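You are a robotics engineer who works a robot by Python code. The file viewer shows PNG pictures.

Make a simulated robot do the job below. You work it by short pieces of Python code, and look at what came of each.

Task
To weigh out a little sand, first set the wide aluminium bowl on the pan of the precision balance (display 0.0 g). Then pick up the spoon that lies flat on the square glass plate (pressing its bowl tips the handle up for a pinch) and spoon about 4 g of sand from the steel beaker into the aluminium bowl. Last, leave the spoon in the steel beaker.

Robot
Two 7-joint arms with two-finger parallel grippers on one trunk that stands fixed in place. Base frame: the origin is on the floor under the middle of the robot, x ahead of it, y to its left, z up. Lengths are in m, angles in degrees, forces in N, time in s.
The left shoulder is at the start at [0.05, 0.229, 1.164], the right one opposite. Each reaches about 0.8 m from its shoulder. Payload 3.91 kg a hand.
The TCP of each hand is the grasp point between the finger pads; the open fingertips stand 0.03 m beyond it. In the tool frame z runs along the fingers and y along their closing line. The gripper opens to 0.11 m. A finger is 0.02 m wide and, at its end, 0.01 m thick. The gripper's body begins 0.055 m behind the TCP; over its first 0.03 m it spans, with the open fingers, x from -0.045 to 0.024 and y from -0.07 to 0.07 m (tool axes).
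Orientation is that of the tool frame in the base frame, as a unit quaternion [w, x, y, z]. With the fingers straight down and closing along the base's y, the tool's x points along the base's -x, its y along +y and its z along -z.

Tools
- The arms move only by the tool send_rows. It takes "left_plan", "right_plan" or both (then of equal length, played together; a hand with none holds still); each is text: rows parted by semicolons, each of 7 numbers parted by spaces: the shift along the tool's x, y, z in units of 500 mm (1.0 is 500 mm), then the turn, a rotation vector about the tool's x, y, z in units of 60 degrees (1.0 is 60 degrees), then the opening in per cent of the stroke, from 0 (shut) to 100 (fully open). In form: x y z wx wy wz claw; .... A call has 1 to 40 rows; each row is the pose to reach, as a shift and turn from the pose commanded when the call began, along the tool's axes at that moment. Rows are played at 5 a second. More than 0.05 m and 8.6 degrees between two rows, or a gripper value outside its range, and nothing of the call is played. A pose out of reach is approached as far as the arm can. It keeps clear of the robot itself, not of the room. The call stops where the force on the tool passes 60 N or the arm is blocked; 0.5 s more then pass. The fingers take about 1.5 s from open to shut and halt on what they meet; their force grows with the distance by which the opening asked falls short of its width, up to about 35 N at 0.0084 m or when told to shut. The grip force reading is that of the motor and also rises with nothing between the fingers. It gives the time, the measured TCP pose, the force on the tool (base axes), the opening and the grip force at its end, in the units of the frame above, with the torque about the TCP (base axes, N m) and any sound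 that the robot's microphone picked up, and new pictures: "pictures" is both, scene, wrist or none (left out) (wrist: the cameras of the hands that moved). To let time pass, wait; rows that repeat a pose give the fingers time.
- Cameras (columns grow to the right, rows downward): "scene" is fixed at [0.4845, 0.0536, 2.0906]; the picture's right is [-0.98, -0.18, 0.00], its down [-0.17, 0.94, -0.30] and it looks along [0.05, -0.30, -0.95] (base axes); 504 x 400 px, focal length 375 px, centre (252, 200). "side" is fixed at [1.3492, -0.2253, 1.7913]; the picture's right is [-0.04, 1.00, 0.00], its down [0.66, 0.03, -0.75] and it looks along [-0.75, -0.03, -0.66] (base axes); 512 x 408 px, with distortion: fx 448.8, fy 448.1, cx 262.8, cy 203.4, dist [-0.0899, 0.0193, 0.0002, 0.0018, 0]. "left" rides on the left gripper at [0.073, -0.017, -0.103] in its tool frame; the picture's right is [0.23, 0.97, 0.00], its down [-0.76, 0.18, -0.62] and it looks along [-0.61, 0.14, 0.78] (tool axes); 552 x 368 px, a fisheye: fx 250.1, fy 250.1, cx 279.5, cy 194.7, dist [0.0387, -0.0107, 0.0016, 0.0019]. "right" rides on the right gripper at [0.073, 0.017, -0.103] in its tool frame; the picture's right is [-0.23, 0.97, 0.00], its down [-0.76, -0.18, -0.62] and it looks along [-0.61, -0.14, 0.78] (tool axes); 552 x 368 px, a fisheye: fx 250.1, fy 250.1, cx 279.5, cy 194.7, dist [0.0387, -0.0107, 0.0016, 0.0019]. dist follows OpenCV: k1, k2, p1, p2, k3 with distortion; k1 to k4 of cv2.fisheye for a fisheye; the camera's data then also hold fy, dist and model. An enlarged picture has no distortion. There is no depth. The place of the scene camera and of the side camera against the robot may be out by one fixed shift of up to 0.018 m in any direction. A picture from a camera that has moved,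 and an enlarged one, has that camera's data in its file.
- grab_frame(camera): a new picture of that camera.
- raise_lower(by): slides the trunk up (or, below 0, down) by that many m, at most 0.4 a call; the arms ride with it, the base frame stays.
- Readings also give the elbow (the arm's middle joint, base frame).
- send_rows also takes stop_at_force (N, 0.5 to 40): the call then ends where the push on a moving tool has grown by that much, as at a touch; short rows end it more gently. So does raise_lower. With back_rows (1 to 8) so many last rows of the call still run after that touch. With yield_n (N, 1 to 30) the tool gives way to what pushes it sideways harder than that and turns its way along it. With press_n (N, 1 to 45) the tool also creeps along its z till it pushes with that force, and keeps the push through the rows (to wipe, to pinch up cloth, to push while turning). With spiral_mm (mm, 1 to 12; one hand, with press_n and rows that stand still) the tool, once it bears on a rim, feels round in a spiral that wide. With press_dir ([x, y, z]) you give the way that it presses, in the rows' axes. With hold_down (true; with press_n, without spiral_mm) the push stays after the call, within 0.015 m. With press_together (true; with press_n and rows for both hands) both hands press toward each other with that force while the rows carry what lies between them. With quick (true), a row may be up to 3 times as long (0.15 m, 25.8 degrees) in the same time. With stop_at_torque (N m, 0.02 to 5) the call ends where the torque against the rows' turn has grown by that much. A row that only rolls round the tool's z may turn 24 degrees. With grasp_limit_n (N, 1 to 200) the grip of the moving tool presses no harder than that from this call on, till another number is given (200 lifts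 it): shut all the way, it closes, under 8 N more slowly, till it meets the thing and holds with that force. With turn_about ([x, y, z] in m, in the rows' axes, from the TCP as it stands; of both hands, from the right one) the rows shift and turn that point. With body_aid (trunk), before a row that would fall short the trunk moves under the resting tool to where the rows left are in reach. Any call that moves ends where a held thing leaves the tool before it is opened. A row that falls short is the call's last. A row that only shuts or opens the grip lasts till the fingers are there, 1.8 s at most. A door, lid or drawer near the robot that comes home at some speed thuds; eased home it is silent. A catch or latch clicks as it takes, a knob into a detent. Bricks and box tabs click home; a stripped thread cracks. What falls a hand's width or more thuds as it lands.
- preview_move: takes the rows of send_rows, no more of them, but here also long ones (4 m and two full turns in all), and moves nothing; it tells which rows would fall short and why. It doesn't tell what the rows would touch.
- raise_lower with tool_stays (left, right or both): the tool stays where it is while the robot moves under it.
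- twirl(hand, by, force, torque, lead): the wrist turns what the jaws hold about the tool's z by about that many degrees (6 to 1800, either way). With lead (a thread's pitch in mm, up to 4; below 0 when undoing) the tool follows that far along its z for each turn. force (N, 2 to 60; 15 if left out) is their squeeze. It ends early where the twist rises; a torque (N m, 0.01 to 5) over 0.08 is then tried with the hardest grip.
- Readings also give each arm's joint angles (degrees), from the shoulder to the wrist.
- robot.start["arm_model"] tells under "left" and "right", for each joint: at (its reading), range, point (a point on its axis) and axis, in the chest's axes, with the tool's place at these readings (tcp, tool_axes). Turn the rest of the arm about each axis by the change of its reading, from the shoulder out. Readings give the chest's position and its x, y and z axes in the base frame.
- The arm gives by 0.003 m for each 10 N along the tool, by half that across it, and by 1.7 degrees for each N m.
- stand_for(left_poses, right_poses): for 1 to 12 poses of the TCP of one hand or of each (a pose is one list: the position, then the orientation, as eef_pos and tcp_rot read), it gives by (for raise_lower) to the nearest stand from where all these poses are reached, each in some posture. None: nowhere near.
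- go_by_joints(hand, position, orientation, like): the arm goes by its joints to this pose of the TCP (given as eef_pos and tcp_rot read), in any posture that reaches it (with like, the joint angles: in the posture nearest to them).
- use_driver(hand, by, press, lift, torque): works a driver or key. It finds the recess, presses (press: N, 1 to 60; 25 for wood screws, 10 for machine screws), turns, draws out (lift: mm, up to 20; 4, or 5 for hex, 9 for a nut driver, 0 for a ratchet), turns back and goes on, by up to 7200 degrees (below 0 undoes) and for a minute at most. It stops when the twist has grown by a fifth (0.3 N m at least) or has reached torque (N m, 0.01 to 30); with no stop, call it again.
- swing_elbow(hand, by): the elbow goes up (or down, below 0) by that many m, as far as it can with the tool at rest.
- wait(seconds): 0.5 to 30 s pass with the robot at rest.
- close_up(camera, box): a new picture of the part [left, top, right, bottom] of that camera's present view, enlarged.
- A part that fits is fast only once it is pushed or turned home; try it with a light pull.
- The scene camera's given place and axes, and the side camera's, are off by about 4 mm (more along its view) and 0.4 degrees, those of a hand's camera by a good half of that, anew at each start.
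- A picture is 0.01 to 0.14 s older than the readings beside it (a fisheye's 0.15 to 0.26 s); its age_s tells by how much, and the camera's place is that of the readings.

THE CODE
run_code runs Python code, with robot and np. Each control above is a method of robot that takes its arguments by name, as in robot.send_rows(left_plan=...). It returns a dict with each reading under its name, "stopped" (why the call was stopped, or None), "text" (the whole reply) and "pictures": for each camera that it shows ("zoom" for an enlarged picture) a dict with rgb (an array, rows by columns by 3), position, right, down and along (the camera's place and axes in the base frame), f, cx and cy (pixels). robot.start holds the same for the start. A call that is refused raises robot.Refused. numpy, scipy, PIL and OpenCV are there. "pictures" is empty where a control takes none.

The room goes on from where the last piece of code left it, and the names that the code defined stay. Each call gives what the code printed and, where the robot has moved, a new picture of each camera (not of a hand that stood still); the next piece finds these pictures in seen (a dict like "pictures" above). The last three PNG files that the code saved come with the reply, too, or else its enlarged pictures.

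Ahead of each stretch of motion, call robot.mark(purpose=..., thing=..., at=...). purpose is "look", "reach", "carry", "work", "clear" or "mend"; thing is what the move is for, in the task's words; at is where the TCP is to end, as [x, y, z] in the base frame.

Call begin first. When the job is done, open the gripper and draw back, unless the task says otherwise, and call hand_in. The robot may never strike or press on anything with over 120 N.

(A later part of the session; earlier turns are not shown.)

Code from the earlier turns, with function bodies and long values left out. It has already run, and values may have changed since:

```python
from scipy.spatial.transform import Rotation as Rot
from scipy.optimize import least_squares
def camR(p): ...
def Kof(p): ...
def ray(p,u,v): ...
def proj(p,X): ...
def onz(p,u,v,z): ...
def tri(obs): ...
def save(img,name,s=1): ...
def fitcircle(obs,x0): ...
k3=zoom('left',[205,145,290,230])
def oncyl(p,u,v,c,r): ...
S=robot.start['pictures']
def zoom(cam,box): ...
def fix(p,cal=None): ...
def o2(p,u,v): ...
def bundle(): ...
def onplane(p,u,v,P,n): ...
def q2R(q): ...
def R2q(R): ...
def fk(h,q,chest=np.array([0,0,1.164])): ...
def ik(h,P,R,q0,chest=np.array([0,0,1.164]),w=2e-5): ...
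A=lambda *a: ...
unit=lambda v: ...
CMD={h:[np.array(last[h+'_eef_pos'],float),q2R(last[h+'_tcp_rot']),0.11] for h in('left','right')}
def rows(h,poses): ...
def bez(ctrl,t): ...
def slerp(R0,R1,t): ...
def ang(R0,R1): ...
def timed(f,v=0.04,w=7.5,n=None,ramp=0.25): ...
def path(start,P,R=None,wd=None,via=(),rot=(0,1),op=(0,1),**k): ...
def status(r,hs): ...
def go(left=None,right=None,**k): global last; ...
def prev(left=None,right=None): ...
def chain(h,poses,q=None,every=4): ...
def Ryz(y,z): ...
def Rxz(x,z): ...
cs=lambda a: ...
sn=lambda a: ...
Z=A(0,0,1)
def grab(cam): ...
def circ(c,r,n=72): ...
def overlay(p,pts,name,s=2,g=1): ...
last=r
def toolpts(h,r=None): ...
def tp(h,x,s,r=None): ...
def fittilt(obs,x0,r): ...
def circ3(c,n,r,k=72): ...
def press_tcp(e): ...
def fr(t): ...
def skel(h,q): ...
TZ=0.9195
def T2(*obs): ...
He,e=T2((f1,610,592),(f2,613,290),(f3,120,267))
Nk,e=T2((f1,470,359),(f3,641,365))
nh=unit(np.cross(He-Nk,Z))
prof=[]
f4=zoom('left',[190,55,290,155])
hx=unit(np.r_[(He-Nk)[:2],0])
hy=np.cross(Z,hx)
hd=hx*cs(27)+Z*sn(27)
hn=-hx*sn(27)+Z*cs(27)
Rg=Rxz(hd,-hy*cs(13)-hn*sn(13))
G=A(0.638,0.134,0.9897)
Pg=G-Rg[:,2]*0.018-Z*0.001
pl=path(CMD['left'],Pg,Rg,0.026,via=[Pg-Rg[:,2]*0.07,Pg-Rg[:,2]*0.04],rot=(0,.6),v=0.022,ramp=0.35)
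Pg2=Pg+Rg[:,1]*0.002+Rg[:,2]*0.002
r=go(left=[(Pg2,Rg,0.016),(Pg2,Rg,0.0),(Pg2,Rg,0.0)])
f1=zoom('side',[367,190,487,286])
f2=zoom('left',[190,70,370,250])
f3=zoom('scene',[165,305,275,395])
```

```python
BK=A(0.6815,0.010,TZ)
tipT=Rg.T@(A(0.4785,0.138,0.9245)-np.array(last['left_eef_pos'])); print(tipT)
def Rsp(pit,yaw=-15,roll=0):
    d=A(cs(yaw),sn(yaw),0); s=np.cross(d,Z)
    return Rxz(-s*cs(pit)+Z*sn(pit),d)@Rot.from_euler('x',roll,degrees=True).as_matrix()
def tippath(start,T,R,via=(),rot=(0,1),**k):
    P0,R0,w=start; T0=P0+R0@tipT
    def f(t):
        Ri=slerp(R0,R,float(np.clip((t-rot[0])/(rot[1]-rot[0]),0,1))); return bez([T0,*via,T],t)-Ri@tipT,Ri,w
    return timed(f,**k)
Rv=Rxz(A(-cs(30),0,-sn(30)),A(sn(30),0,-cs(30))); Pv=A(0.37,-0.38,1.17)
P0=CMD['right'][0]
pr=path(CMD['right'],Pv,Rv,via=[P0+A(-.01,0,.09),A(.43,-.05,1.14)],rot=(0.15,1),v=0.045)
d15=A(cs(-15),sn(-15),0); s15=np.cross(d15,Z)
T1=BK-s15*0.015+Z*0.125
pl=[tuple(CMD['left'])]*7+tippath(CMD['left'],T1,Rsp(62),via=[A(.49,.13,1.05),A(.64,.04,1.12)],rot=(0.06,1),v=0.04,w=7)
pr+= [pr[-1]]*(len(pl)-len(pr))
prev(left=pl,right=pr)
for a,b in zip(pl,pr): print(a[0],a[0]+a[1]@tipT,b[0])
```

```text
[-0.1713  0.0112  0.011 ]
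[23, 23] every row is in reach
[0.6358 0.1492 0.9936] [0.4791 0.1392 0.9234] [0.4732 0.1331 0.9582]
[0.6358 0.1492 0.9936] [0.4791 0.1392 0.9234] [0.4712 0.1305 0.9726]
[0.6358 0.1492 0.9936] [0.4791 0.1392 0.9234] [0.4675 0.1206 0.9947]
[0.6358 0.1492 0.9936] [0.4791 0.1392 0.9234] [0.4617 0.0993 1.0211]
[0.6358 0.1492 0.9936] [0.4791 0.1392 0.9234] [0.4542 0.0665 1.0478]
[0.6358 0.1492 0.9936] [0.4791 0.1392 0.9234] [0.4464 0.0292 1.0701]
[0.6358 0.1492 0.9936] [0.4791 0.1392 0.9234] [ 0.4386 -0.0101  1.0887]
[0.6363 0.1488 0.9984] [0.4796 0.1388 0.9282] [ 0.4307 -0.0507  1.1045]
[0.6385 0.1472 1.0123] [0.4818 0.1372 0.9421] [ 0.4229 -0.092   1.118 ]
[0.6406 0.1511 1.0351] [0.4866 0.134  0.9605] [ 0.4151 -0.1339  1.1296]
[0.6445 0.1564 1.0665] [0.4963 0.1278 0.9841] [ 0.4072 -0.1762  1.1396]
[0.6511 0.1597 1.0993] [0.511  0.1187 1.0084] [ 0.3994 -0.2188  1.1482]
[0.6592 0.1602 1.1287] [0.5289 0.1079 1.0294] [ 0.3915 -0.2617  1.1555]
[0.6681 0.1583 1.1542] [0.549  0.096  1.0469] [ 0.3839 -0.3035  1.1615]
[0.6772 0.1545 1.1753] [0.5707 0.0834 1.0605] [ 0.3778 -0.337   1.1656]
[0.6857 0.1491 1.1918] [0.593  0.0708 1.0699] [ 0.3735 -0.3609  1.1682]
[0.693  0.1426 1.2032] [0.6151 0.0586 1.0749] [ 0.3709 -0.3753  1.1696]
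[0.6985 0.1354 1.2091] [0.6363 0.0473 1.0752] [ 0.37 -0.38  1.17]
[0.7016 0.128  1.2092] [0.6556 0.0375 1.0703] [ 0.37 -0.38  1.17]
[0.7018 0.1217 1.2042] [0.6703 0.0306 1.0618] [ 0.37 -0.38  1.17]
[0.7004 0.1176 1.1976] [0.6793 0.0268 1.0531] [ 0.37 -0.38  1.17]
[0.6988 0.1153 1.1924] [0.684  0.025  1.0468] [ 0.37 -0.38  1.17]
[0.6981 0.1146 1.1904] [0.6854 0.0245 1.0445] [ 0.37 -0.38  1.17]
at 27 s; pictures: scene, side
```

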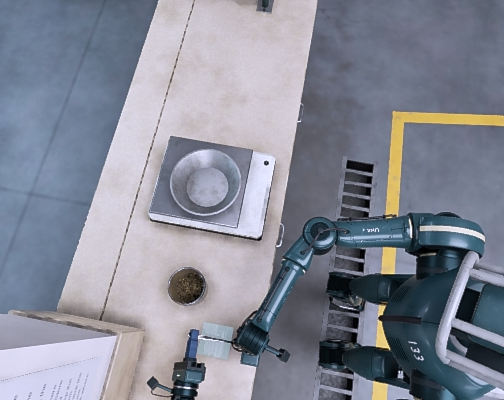

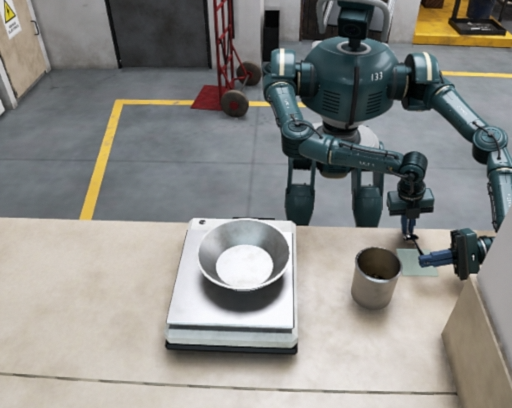

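```python
robot.mark(purpose='carry',thing='spoon',at=pl[-1][0].tolist())
r=go(left=pl,right=pr)
def tipnow(): return np.array(last['left_eef_pos'])+q2R(last['left_tcp_rot'])@tipT
def zoomat(cam,X,half):
    u,v=proj(fix(grab(cam)),X)[0]; H,Wd=S[cam]['rgb'].shape[:2]
    hv=half if cam in('left','right') else half*0.8
    return zoom(cam,[max(0,u-half),max(0,v-hv),min(Wd,u+half),min(H,v+hv)])
mid=tipnow()+Z*0.03
f1=zoomat('side',mid,45); f2=zoomat('right',mid,40); f3=zoomat('scene',mid,40)
for k,p in dict(f1=f1,f2=f2,f3=f3).items(): overlay(p,[tipnow()]+circ(A(.6815,.01,1.027),.053,24),k+'.png',g=.8)
```

```text
t 32.4 stopped None chest [0.0006, -0.0002, 1.163]
left pos [0.6976, 0.1141, 1.191] err mm [-0.5 -0.5  0.6] deg 0.19 F [-0.2, 0.4, -0.2] T [0.04, -0.03, 0.02] w 0.0016 g 34.7 
   q [113.6, 30.1, -120.0, 87.0, 0.2, -36.4, -35.4] elbow [0.3069, 0.3706, 1.2662]
right pos [0.3706, -0.3826, 1.1704] err mm [ 0.6 -2.6  0.4] deg 0.86 F [-0.6, -0.7, 0.6] T [-0.01, 0.0, 0.04] w 0.0074 g 0.0 
   q [101.5, 87.8, -63.7, 123.4, 94.2, -97.6, 35.9] elbow [0.074, -0.5398, 1.1777]
  > left joints allow a turn about the tool's z of: [170.0, -330.0]
  > right joints allow a turn about the tool's z of: [130.0, -200.0]
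at 32 s; pictures: scene, right, left, side, f1.png, f2.png, f3.png
```

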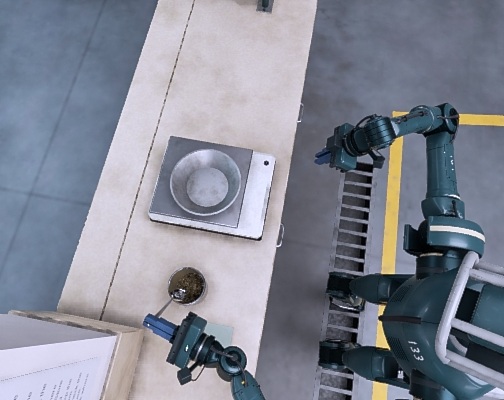

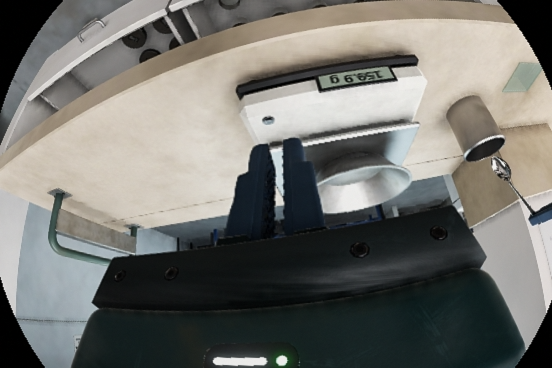

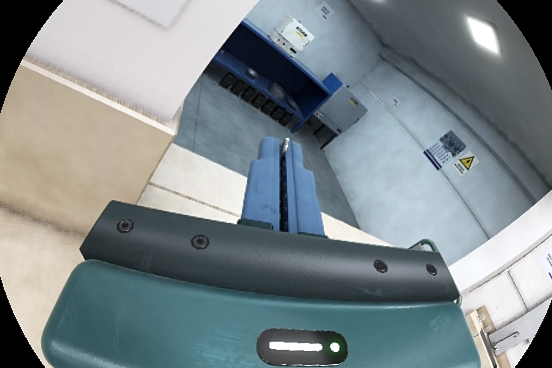

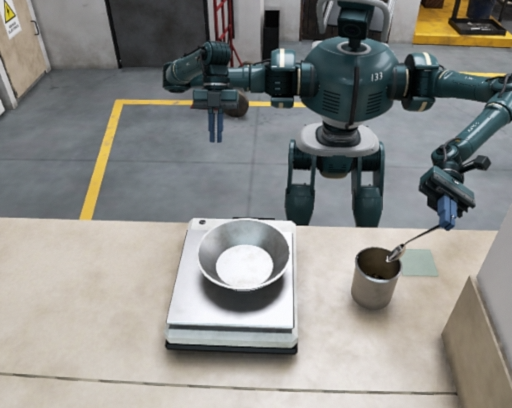

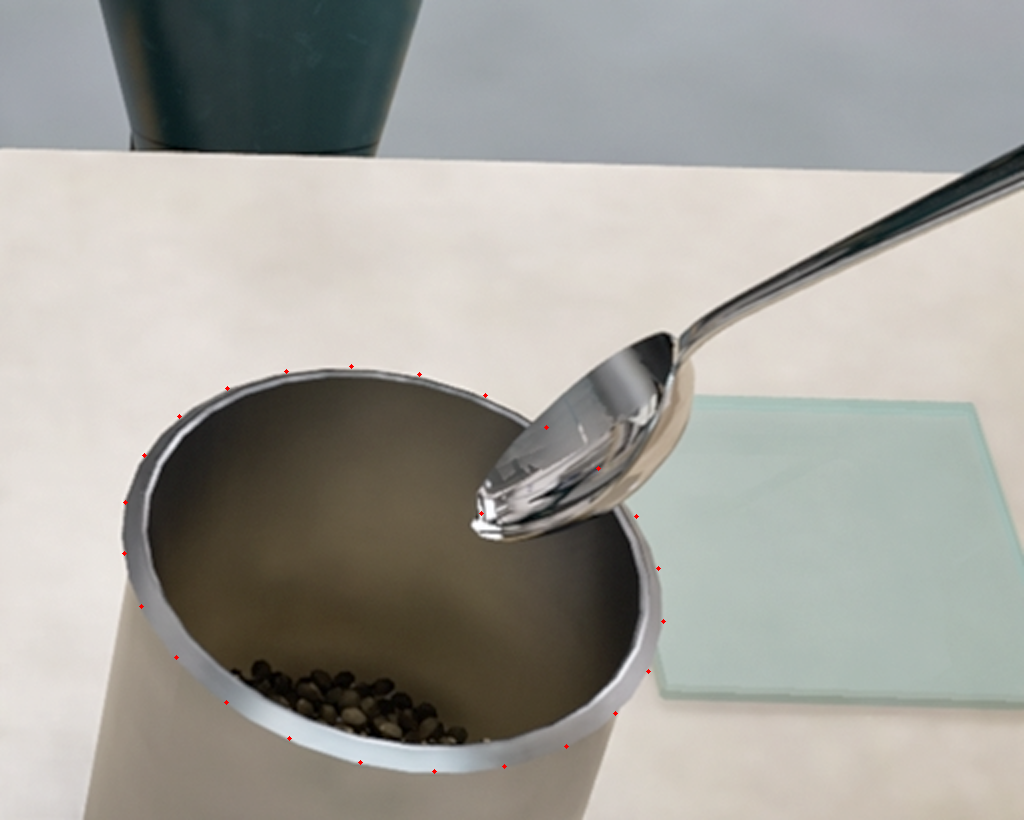

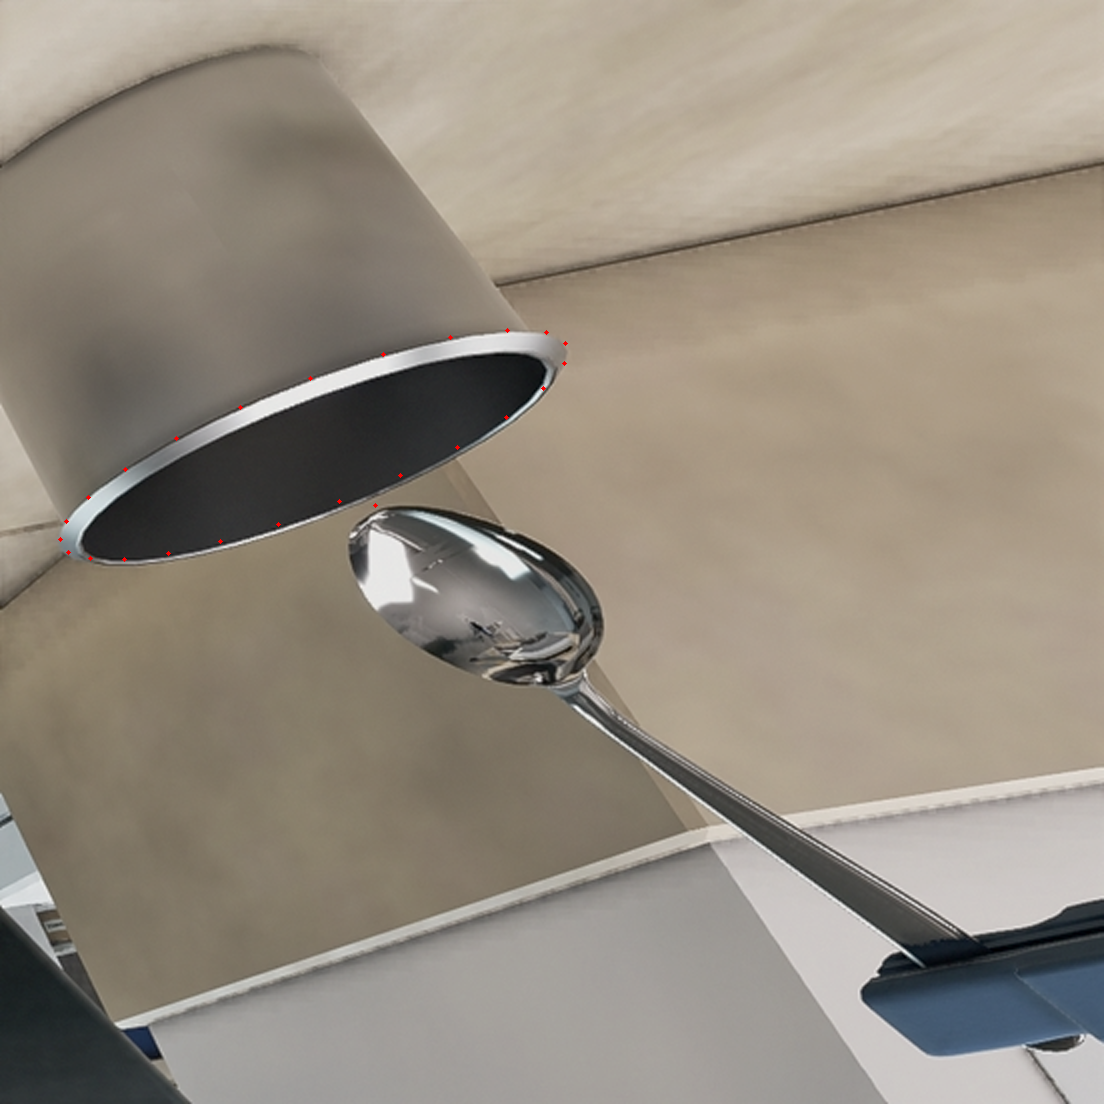

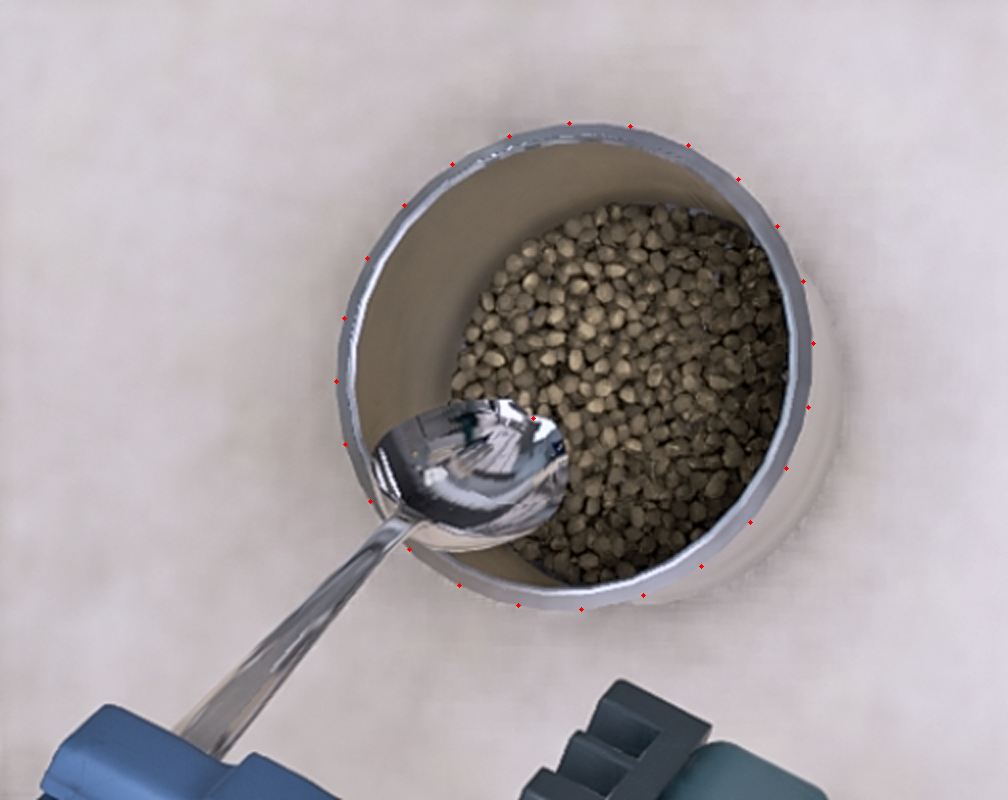

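```python
def display(name='disp.png'):
    p=zoom('right',[310,35,402,127]); save(p['rgb'][::-1,::-1][170:420],name)
Pm=np.array(last['left_eef_pos']); Rm=q2R(last['left_tcp_rot'])
X,e=T2((f1,475,523),(f2,365,517),(f3,537,420)); print('tip',X,e,Rm.T@(X-Pm))
X,e=T2((f1,681,346),(f2,570,685),(f3,409,514)); print('neck',X,e,Rm.T@(X-Pm))
X,e=T2((f2,950,952),(f3,197,745)); print('handle',X,e,Rm.T@(X-Pm))
from scipy.interpolate import PchipInterpolator
# rim outline in spoon coordinates (u from tip to neck, half width)
ou=np.array([0,.0006,.002,.0037,.008,.013,.020,.027,.035,.043,.050,.056,.059,.0605]); ow=np.array([0,.0033,.006,.0082,.012,.0153,.0183,.0197,.0197,.0182,.015,.0103,.0055,0])
tt=np.linspace(0,13,120); rim=np.stack([PchipInterpolator(range(14),ou)(tt),0*tt,PchipInterpolator(range(14),ow)(tt)],1); rim=np.r_[rim,rim[::-1]*[1,1,-1]]
obs=[(f1,[(474,522),(490,470),(540,415),(600,365),(660,333),(500,540),(560,525),(610,490),(655,425),(676,370)]),
(f2,[(349,545),(365,517),(400,506),(470,520),(540,560),(590,620),(585,665),(520,685),(450,664),(390,625),(358,580)]),
(f3,[(537,417),(500,399),(450,404),(400,425),(374,460),(385,495),(440,532),(490,530),(545,497),(566,450)])]
def rimW(q): return Pm+(q[:3]+rim@Rot.from_rotvec(q[3:]).as_matrix().T)@Rm.T
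def res(q):
    Xs=rimW(q); out=[]
    for p,pp in obs:
        uv=proj(fix(p),Xs)*2+.5
        out+=[np.min(np.linalg.norm(uv-a,axis=1)) for a in pp]
    return out
s=least_squares(res,np.r_[-.172,.012,.011,0,0,0.05],x_scale=[.001]*3+[.02]*3,diff_step=None,loss='soft_l1',f_scale=3); qs=s.x
print(qs[:3],np.degrees(qs[3:]),np.round(s.fun))
for k,p in dict(f1=f1,f3=f3).items(): overlay(p,rimW(qs)[::6],k+'.png',g=.8)
display()
for u,v in [(690,390),(680,435),(655,475),(620,503),(560,530),(700,340),(750,308),(850,258),(950,208),(1020,176)]:
    print(Rm.T@(onplane(fix(f1),u/2,v/2,Pm+Rm[:,2]*0.012,Rm[:,2])-Pm))
print('inner rim',fitcircle([(fix(f3),[(356/2,370/2),(580/2,143/2),(789/2,360/2),(575/2,587/2)]),(fix(f1),[(149/2,525/2),(350/2,378/2),(639/2,595/2),(440/2,744/2)])],[0.68,0.01,1.02,0.05]))
```

```text
tip [0.6856 0.0232 1.0455] [1.4, 2.0, 2.5] [-0.1711  0.012   0.0124]
neck [0.6936 0.0494 1.1033] [0.3, 0.2, 0.2] [-0.1072  0.0149  0.0132]
handle [0.705  0.0985 1.1837] [0.6, 0.6] [-0.0126  0.0082  0.0112]
[-0.1704  0.0128  0.0126] [ 3.4458 -1.0891 -0.0357] [ 3.  2.  8. 13.  2.  1.  1.  3.  3.  4.  1.  1.  1.  2.  7.  4.  4.  5.  1.  2.  4.  2.  4.  2.  8.  7.  3.  7.  3.  7.  2.]
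[-0.1158  0.0058  0.012 ]
[-0.1264 -0.0006  0.012 ]
[-0.1382 -0.0043  0.012 ]
[-0.1489 -0.0047  0.012 ]
[-0.1631 -0.0017  0.012 ]
[-0.1043  0.0129  0.012 ]
[-0.0916  0.0119  0.012 ]
[-0.0695  0.0078  0.012 ]
[-0.0481  0.0037  0.012 ]
[-0.0341  0.0005  0.012 ]
inner rim (array([0.6815, 0.0102, 1.0288, 0.048 ]), array([ 0. ,  0.2, -0. ,  0.3, -0. , -0.1, -0.1, -0.2]))
at 32 s; pictures: f1.png, f3.png, disp.png
```

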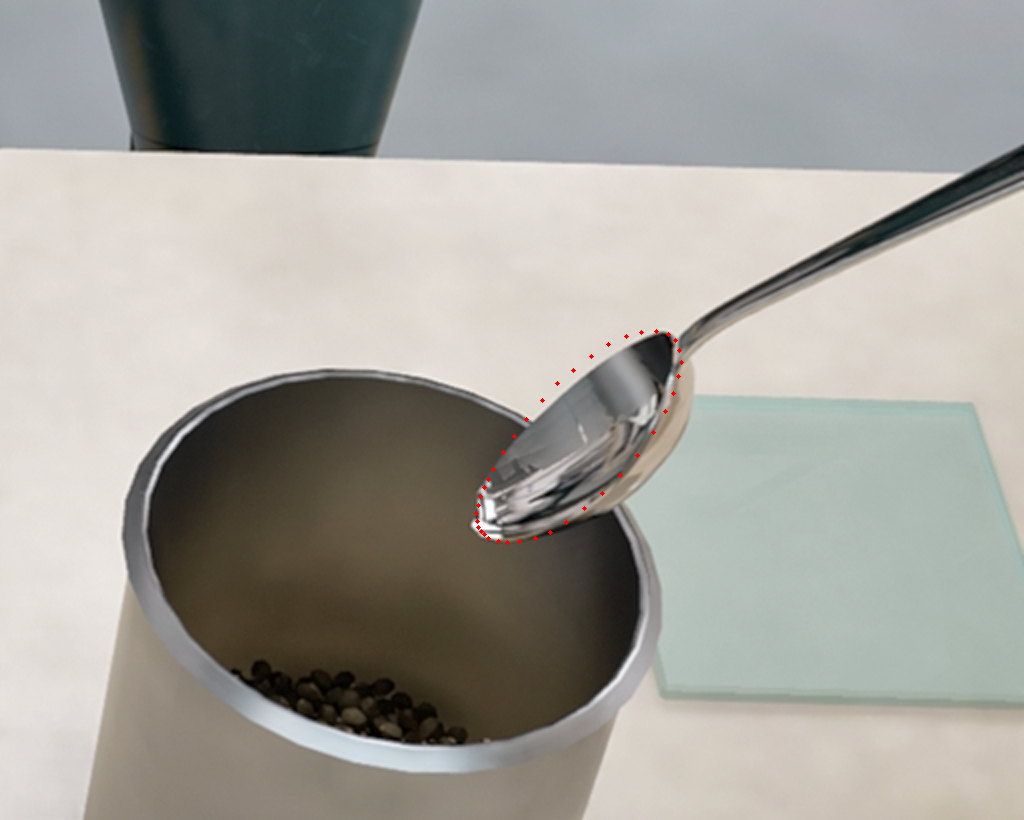

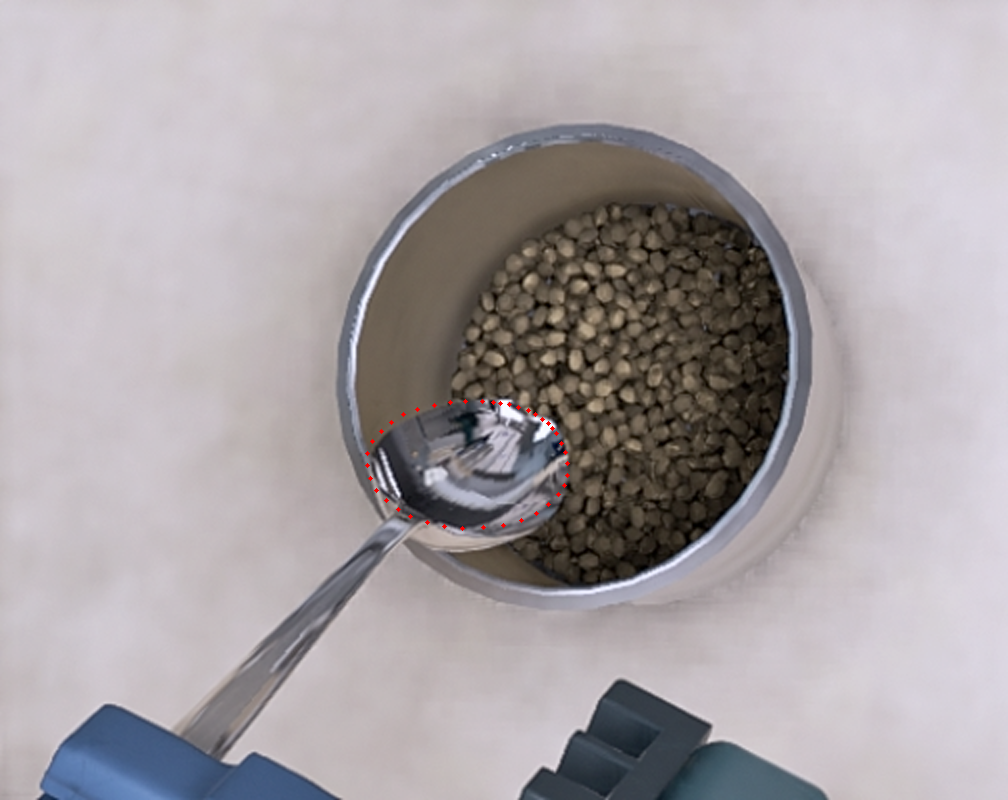

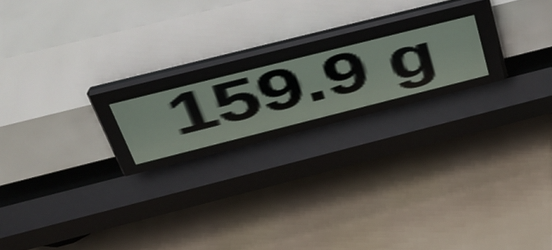

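```python
tipT=A(-0.171,0.0125,0.0124)
for u,v in [(451,385),(468,325),(497,270),(560,228),(615,204),(690,210),(745,232),(590,583),(545,568),(520,548)]:
    print([round(float(np.linalg.norm(onz(fix(f3),u/2-.25,v/2-.25,z)[:2]-BK[:2])),4) for z in(0.925,0.932)],end=' ')
print()
for u,v in[(260,660),(345,672),(385,678),(425,703),(465,728)]: print(oncyl(fix(f1),u/2,v/2,BK[:2],0.045))
for u,v in[(213,285),(250,308),(300,323),(345,318),(380,308)]: print(oncyl(fix(k3),u,v,BK[:2],0.045))
under=np.array([(-.171,.011),(-.166,.006),(-.158,.001),(-.148,-.002),(-.138,-.002),(-.126,.0),(-.116,.0055),(-.108,.012),(-.0916,.0103),(-.0695,.0062),(-.048,.002),(-.034,-.0003),(-.012,-.002)])
ux=np.linspace(-.171,-.012,160); und=np.stack([ux,np.interp(ux,*under.T)],1)-tipT[:2]
def minpitch(s,z,cl=0.0025):
    for pit in np.arange(88,-10,-0.25):
        ss=s-und[:,0]*cs(pit)+und[:,1]*sn(pit); zz=z+und[:,0]*sn(pit)+und[:,1]*cs(pit)
        d=np.hypot(np.maximum(ss+0.047,0),np.maximum(zz-1.029,0))[ss>-0.056]
        if len(d) and d.min()<cl: return pit+.25
    return pit
for s_,z_ in[(-.015,.924),(0,.924),(.02,.924),(.043,.924),(.043,.94),(.043,.96),(.043,.98),(.043,1.0),(.043,1.02)]: print(s_,z_,minpitch(s_,z_))
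def sp(s,z,pit,c=None,yaw=-15,lat=0):
    c=BK if c is None else c; R=Rsp(pit,yaw,-3); d=A(cs(yaw),sn(yaw),0); T=A(c[0],c[1],z)+np.cross(d,Z)*s+d*lat
    return (T-R@tipT,R,0.0)
def fdown(t): return sp(-.015,1.0445+(0.942-1.0445)*t,62+(79-62)*min(1,t/0.75))
pl=timed(fdown,v=0.025)
for t in np.linspace(0,1,6): print(62+17*min(1,t/.75),minpitch(-.015,1.0445+(0.942-1.0445)*t))
prev(left=pl+[sp(-.015,.924,79),sp(.02,.924,64),sp(.043,.924,56),sp(.043,.98,33),sp(.043,1.05,3)])
```

```text
[0.0474, 0.046] [0.0473, 0.0458] [0.0485, 0.047] [0.0466, 0.0453] [0.0474, 0.0464] [0.0459, 0.0453] [0.0457, 0.0455] [0.0449, 0.0449] [0.0457, 0.0454] [0.0453, 0.0448] 
[0.6371 0.0029 0.9426]
[0.638  0.0215 0.9405]
[0.6409 0.0294 0.9424]
[0.6459 0.0375 0.9404]
[0.653  0.0449 0.9411]
[ 0.715  -0.02    0.9403]
[ 0.7239 -0.005   0.9389]
[0.7263 0.0147 0.9397]
[0.7212 0.0312 0.9381]
[0.7118 0.0433 0.94  ]
-0.015 0.924 78.5
0 0.924 71.75
0.02 0.924 63.75
0.043 0.924 56.0
0.043 0.94 51.0
0.043 0.96 43.25
0.043 0.98 33.75
0.043 1.0 22.5
0.043 1.02 10.25
62.0 2.75
66.53333333333333 40.5
71.06666666666666 62.0
75.60000000000001 66.5
79 67.75
79 74.25
[11] every row is in reach
at 32 s; pictures: scene, side
```

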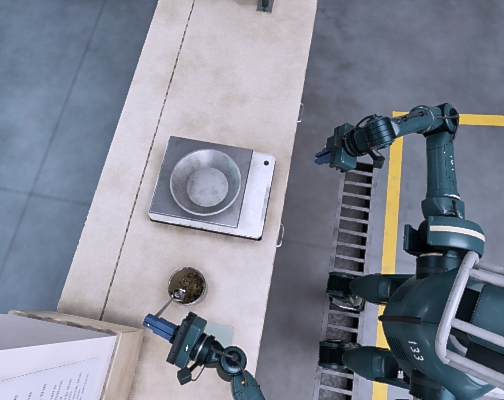

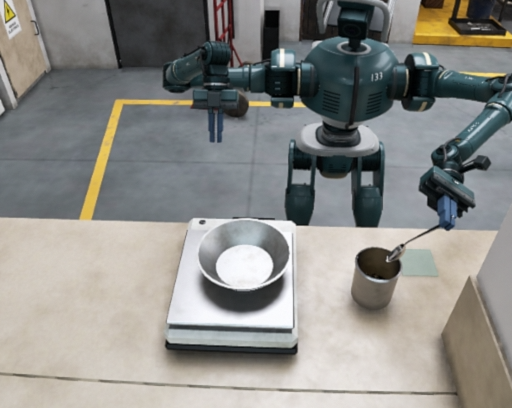

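```python
def minpitch(s,z,cl=0.002):
    for pit in np.arange(88,-10,-0.25):
        ss=s-und[:,0]*cs(pit)+und[:,1]*sn(pit); zz=z+und[:,0]*sn(pit)+und[:,1]*cs(pit)
        d=np.hypot(np.maximum(ss+0.0455,0),np.maximum(zz-1.029,0))[ss>-0.056]
        if len(d) and d.min()<cl: return pit+.25
    return pit
def fdown(t): return sp(-.015,1.0445+(0.947-1.0445)*t,62+(79-62)*min(1,t/0.75))
pl=timed(fdown,v=0.025)
robot.mark(purpose='work',thing='sand in the steel beaker',at=sp(-.015,.925,79)[0].tolist())
r=go(left=pl)
r=go(left=[sp(-.015,z,79) for z in(.943,.939,.935,.932,.929,.927,.925)],stop_at_force=3)
print(tipnow())
f1=zoomat('side',BK+Z*.09,45); f3=zoomat('scene',BK+Z*.06,32)
for k,p in dict(f1=f1,f3=f3).items(): overlay(p,[tipnow()]+circ(A(.6815,.01,1.027),.053,24),k+'.png',g=.7)
```

```text
t 34.0 stopped None chest [0.0006, -0.0003, 1.163]
left pos [0.6848, 0.0698, 1.1127] err mm [-1.  -1.7  0.3] deg 0.12 F [-0.2, 0.1, -0.5] T [-0.01, -0.01, 0.03] w 0.0016 g 35.0 
   q [105.8, 24.8, -123.0, 87.6, -12.7, -43.8, -41.0] elbow [0.329, 0.3457, 1.2304]
  > left joints allow a turn about the tool's z of: [150.0, -330.0]
t 35.7 stopped None chest [0.0006, -0.0003, 1.163]
left pos [0.6863, 0.0704, 1.093] err mm [ 0.5 -1.1  2.6] deg 0.26 F [0.4, -0.8, 1.0] T [-0.08, 0.03, 0.02] w 0.0016 g 35.0 
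   q [102.7, 24.6, -122.6, 86.6, -15.8, -44.8, -39.7] elbow [0.3327, 0.3427, 1.2178]
  > left joints allow a turn about the tool's z of: [150.0, -340.0]
[0.6858 0.0226 0.9279]
at 36 s; pictures: scene, left, side, f1.png, f3.png
```

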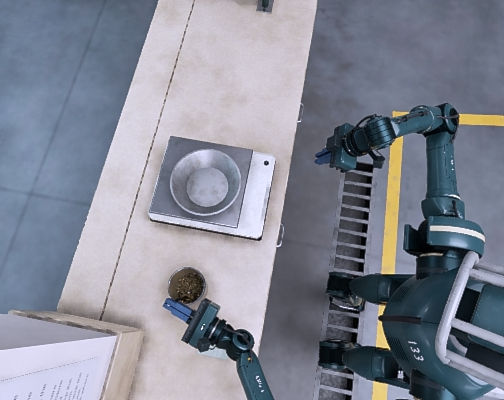

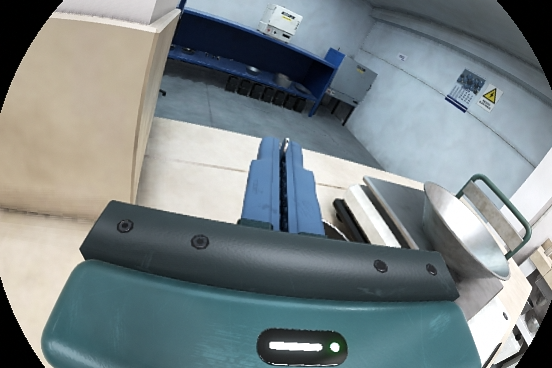

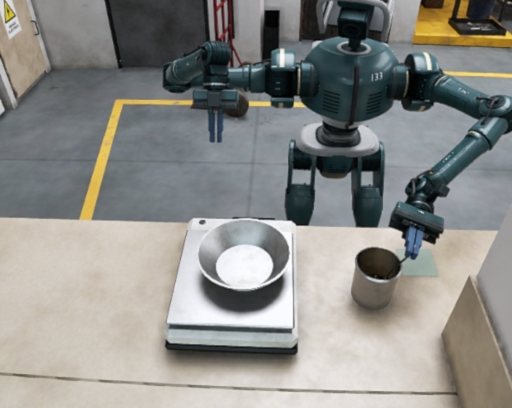

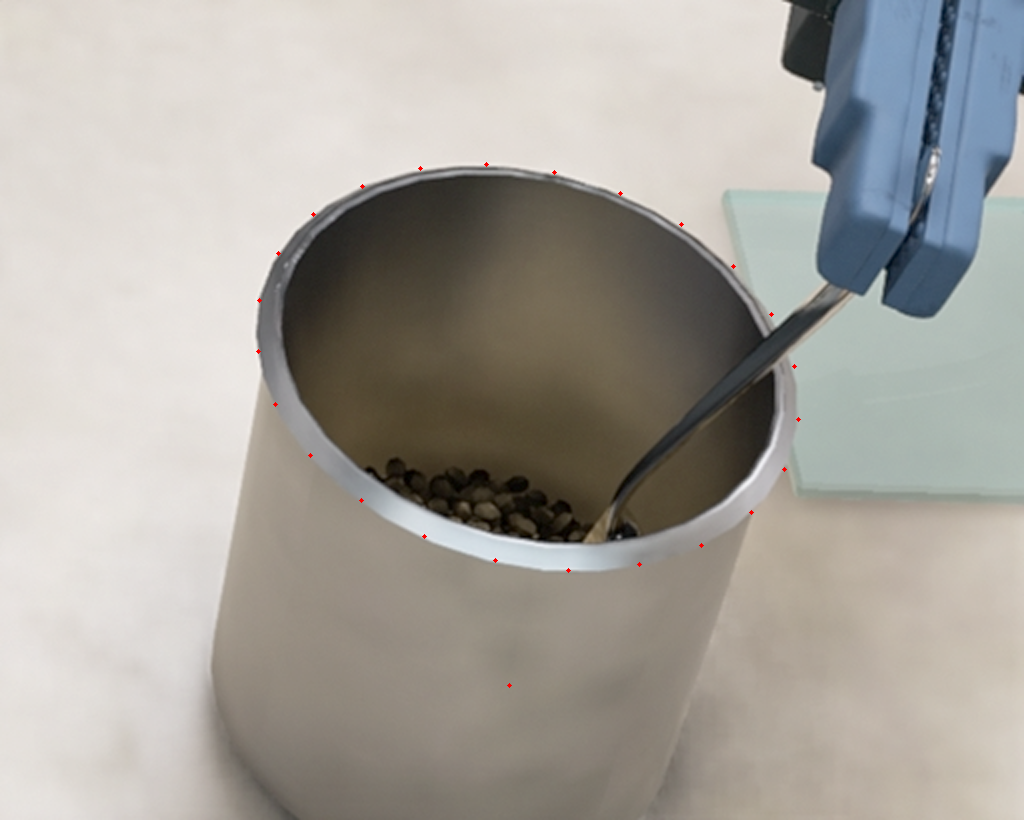

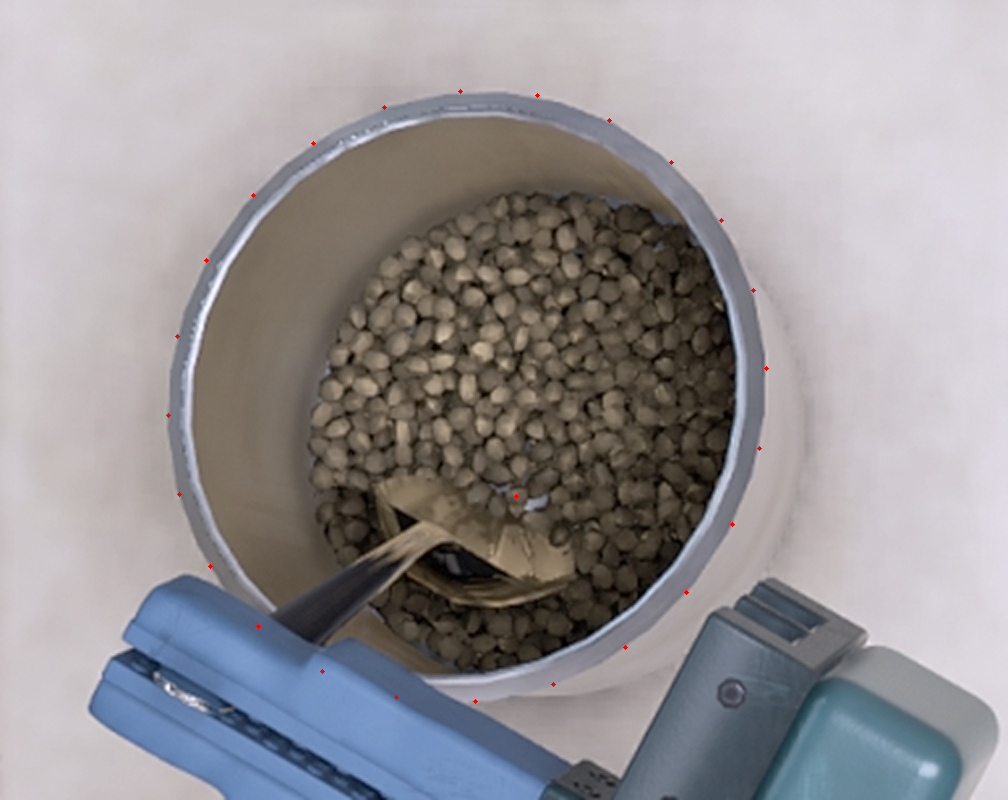

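```python
pl=[sp(s_,.926,minpitch(s_,.927)+.3) for s_ in(-.012,-.006,.001,.008,.015,.022,.028,.033,.037,.040,.0415)]
robot.mark(purpose='work',thing='sand in the steel beaker',at=pl[-1][0].tolist())
r=go(left=pl,stop_at_force=5)
print(tipnow(),(tipnow()-BK)@s15)
def lookbk():
    global f1,f3
    f1=zoomat('side',BK+Z*.09,45); f3=zoomat('scene',BK+Z*.06,32)
    for k,p in dict(f1=f1,f3=f3).items(): overlay(p,[tipnow()]+circ(A(BK[0],BK[1],1.027),.053,24),k+'.png',g=.7)
lookbk()
```

```text
t 38.9 stopped None chest [0.0006, -0.0003, 1.1636]
left pos [0.6874, 0.076, 1.0616] err mm [0.4 0.3 1.1] deg 0.40 F [0.2, 0.7, 0.5] T [0.03, 0.01, -0.01] w 0.0016 g 34.8 
   q [92.7, 26.7, -114.0, 84.5, -22.1, -44.9, -21.8] elbow [0.3365, 0.3512, 1.1682]
  > left joints allow a turn about the tool's z of: [180.0, -330.0]
[ 0.6712 -0.0293  0.9267] 0.04059771041621283
at 39 s; pictures: scene, left, side, f1.png, f3.png
```

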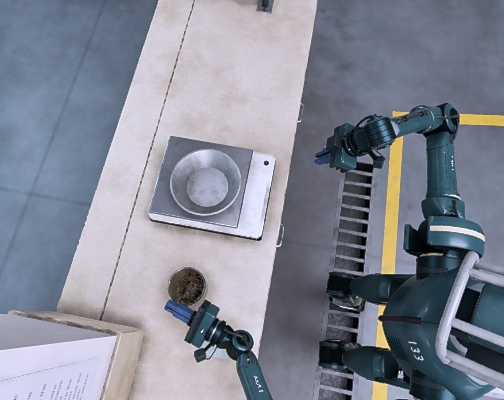

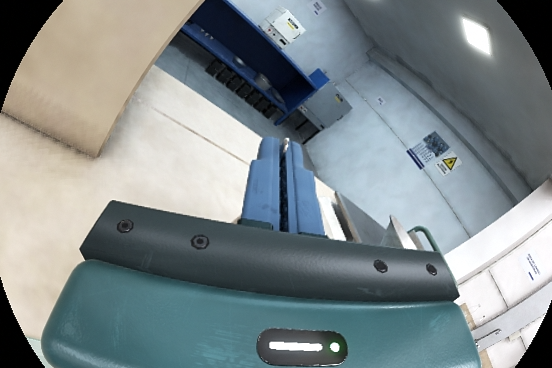

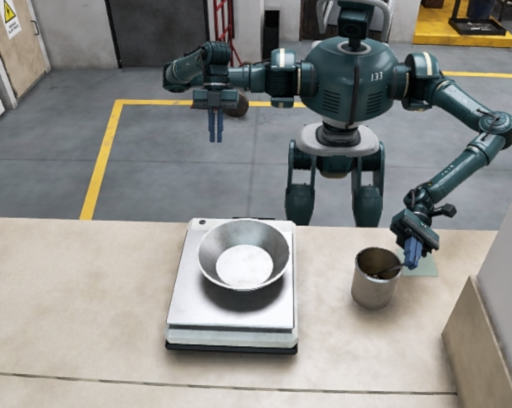

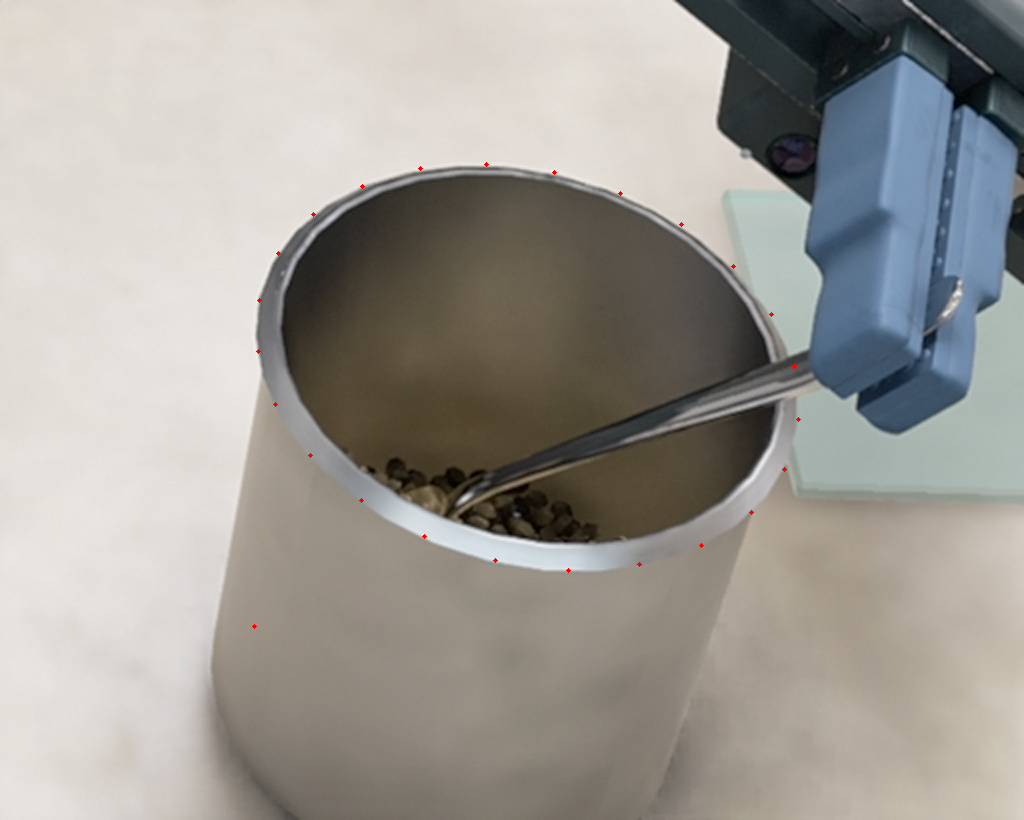

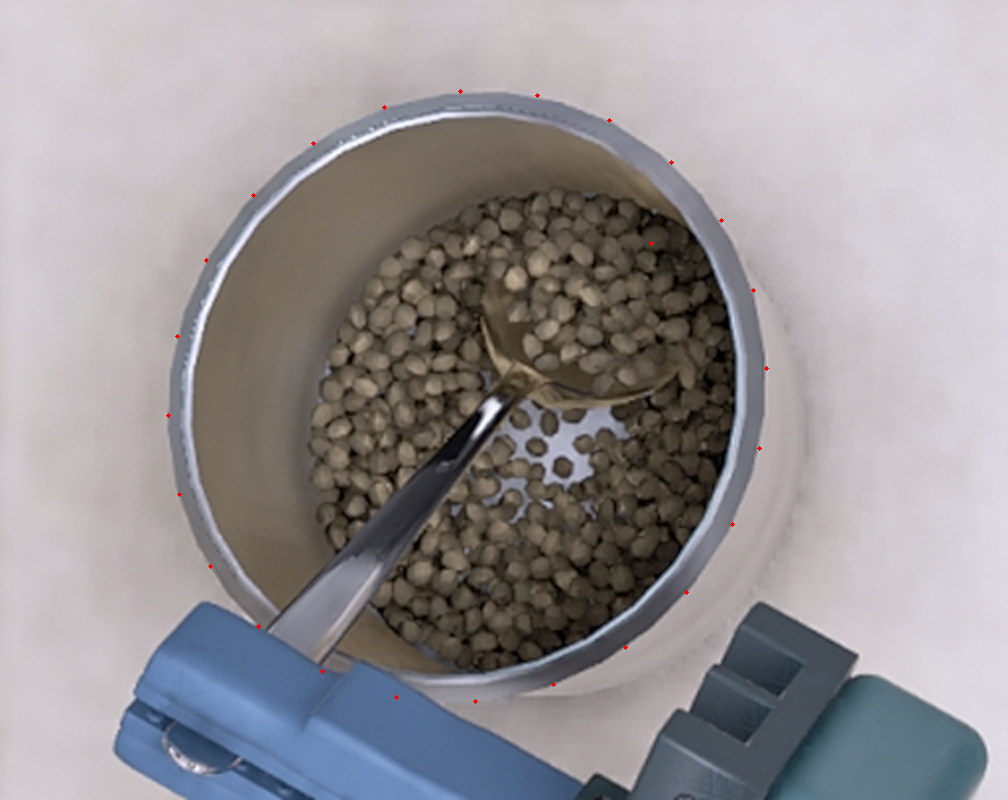

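```python
zs=[.927,.930,.935,.942,.951,.962,.974,.987,1.0,1.013,1.026,1.038,1.047,1.052]
ss=[.043,.0435,.0435,.0435,.0435,.043,.0425,.042,.0415,.041,.041,.041,.041,.041]
lift=[sp(s_,z_,max(minpitch(s_,z_)+(.2 if z_<.97 else 1.5),6)) for s_,z_ in zip(ss,zs)]
for p in lift: print(p[0],round(np.degrees(np.arcsin(p[1][2,0])),1))
prev(left=lift)
robot.mark(purpose='work',thing='sand in the steel beaker',at=lift[-1][0].tolist())
r=go(left=lift)
print(tipnow(),(tipnow()-BK)@s15)
def lookspoon():
    global f1,f3
    c=tipnow()+q2R(last['left_tcp_rot'])[:,0]*0.03
    f1=zoomat('side',c,36); f3=zoomat('scene',c,28)
    for k,p in dict(f1=f1,f3=f3).items(): overlay(p,[tipnow()],k+'.png',g=.7)
lookspoon()
```

```text
[0.6869 0.0756 1.0604] 55.4
[0.6874 0.0774 1.0615] 54.4
[0.6883 0.0807 1.0636] 53.0
[0.6897 0.086  1.0655] 50.4
[0.6915 0.0926 1.0675] 47.2
[0.6939 0.1015 1.0683] 42.7
[0.6959 0.1091 1.0702] 38.5
[0.6987 0.1196 1.0658] 31.7
[0.7012 0.129  1.0576] 24.0
[0.7031 0.1358 1.0468] 15.7
[0.7039 0.1388 1.036 ] 7.8
[0.7039 0.139  1.0428] 6.0
[0.7039 0.139  1.0518] 6.0
[0.7039 0.139  1.0568] 6.0
[14] every row is in reach
t 44.5 stopped None chest [0.0006, -0.0003, 1.1629]
left pos [0.7029, 0.1375, 1.0571] err mm [-1.  -1.5  0.3] deg 0.14 F [-0.2, -0.3, -0.4] T [0.1, -0.05, 0.0] w 0.0016 g 34.8 
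   q [78.8, 35.5, -94.1, 82.4, -29.9, -35.6, 18.7] elbow [0.3108, 0.3919, 1.1096]
  > left joints allow a turn about the tool's z of: [230.0, -320.0]
[ 0.6699 -0.0311  1.0523] 0.04273777908257304
at 45 s; pictures: scene, left, side, f1.png, f3.png
```

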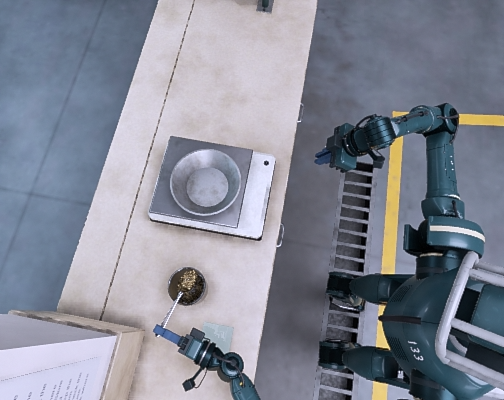

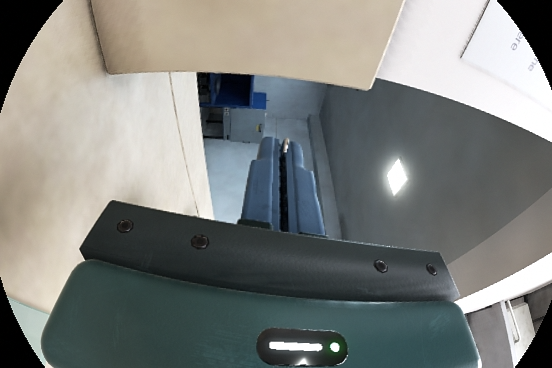

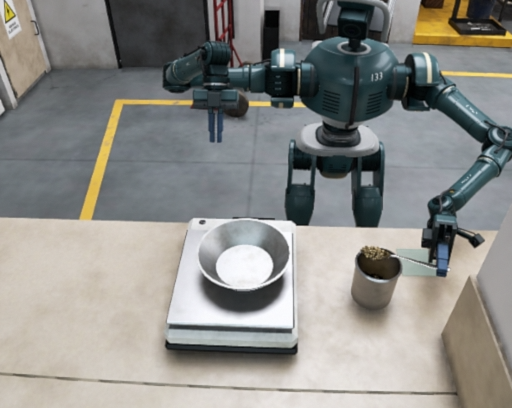

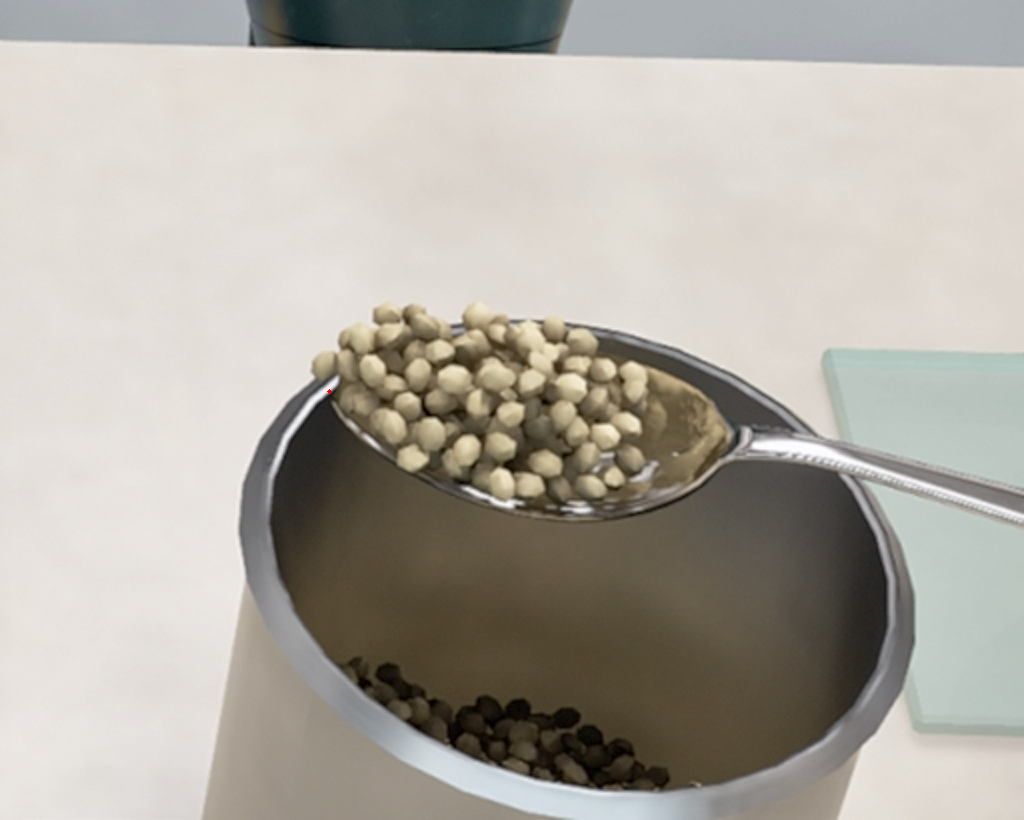

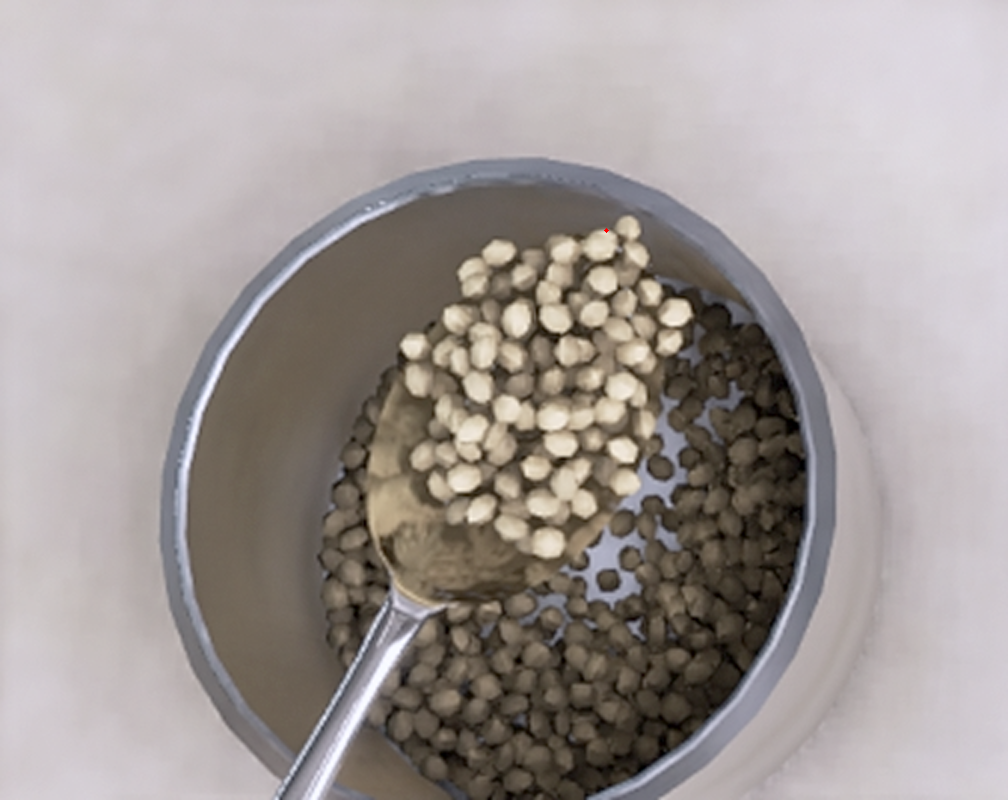

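```python
def f(t): return sp(.041-.016*min(1,t*1.6),1.052+.043*t,6-18*t)
pl=timed(f,n=9,ramp=.4)
robot.mark(purpose='carry',thing='spoon with sand',at=pl[-1][0].tolist())
r=go(left=pl)
lookspoon(); f2=zoomat('right',tipnow()-Z*.03,45); save(f2['rgb'][::-1,::-1],'f2.png',2)
```

```text
t 46.8 stopped None chest [-0.0008, -0.0006, 1.1649]
left pos [0.7054, 0.1479, 1.0472] err mm [-0.9  0.1  0.6] deg 0.46 F [-0.2, 0.4, -0.9] T [0.04, -0.03, 0.04] w 0.0016 g 34.9 
   q [73.5, 35.7, -87.6, 81.0, -31.7, -33.8, 32.9] elbow [0.3059, 0.3959, 1.0876]
  > left joints allow a turn about the tool's z of: [250.0, -300.0]
at 48 s; pictures: scene, left, side, f1.png, f3.png, f2.png
```

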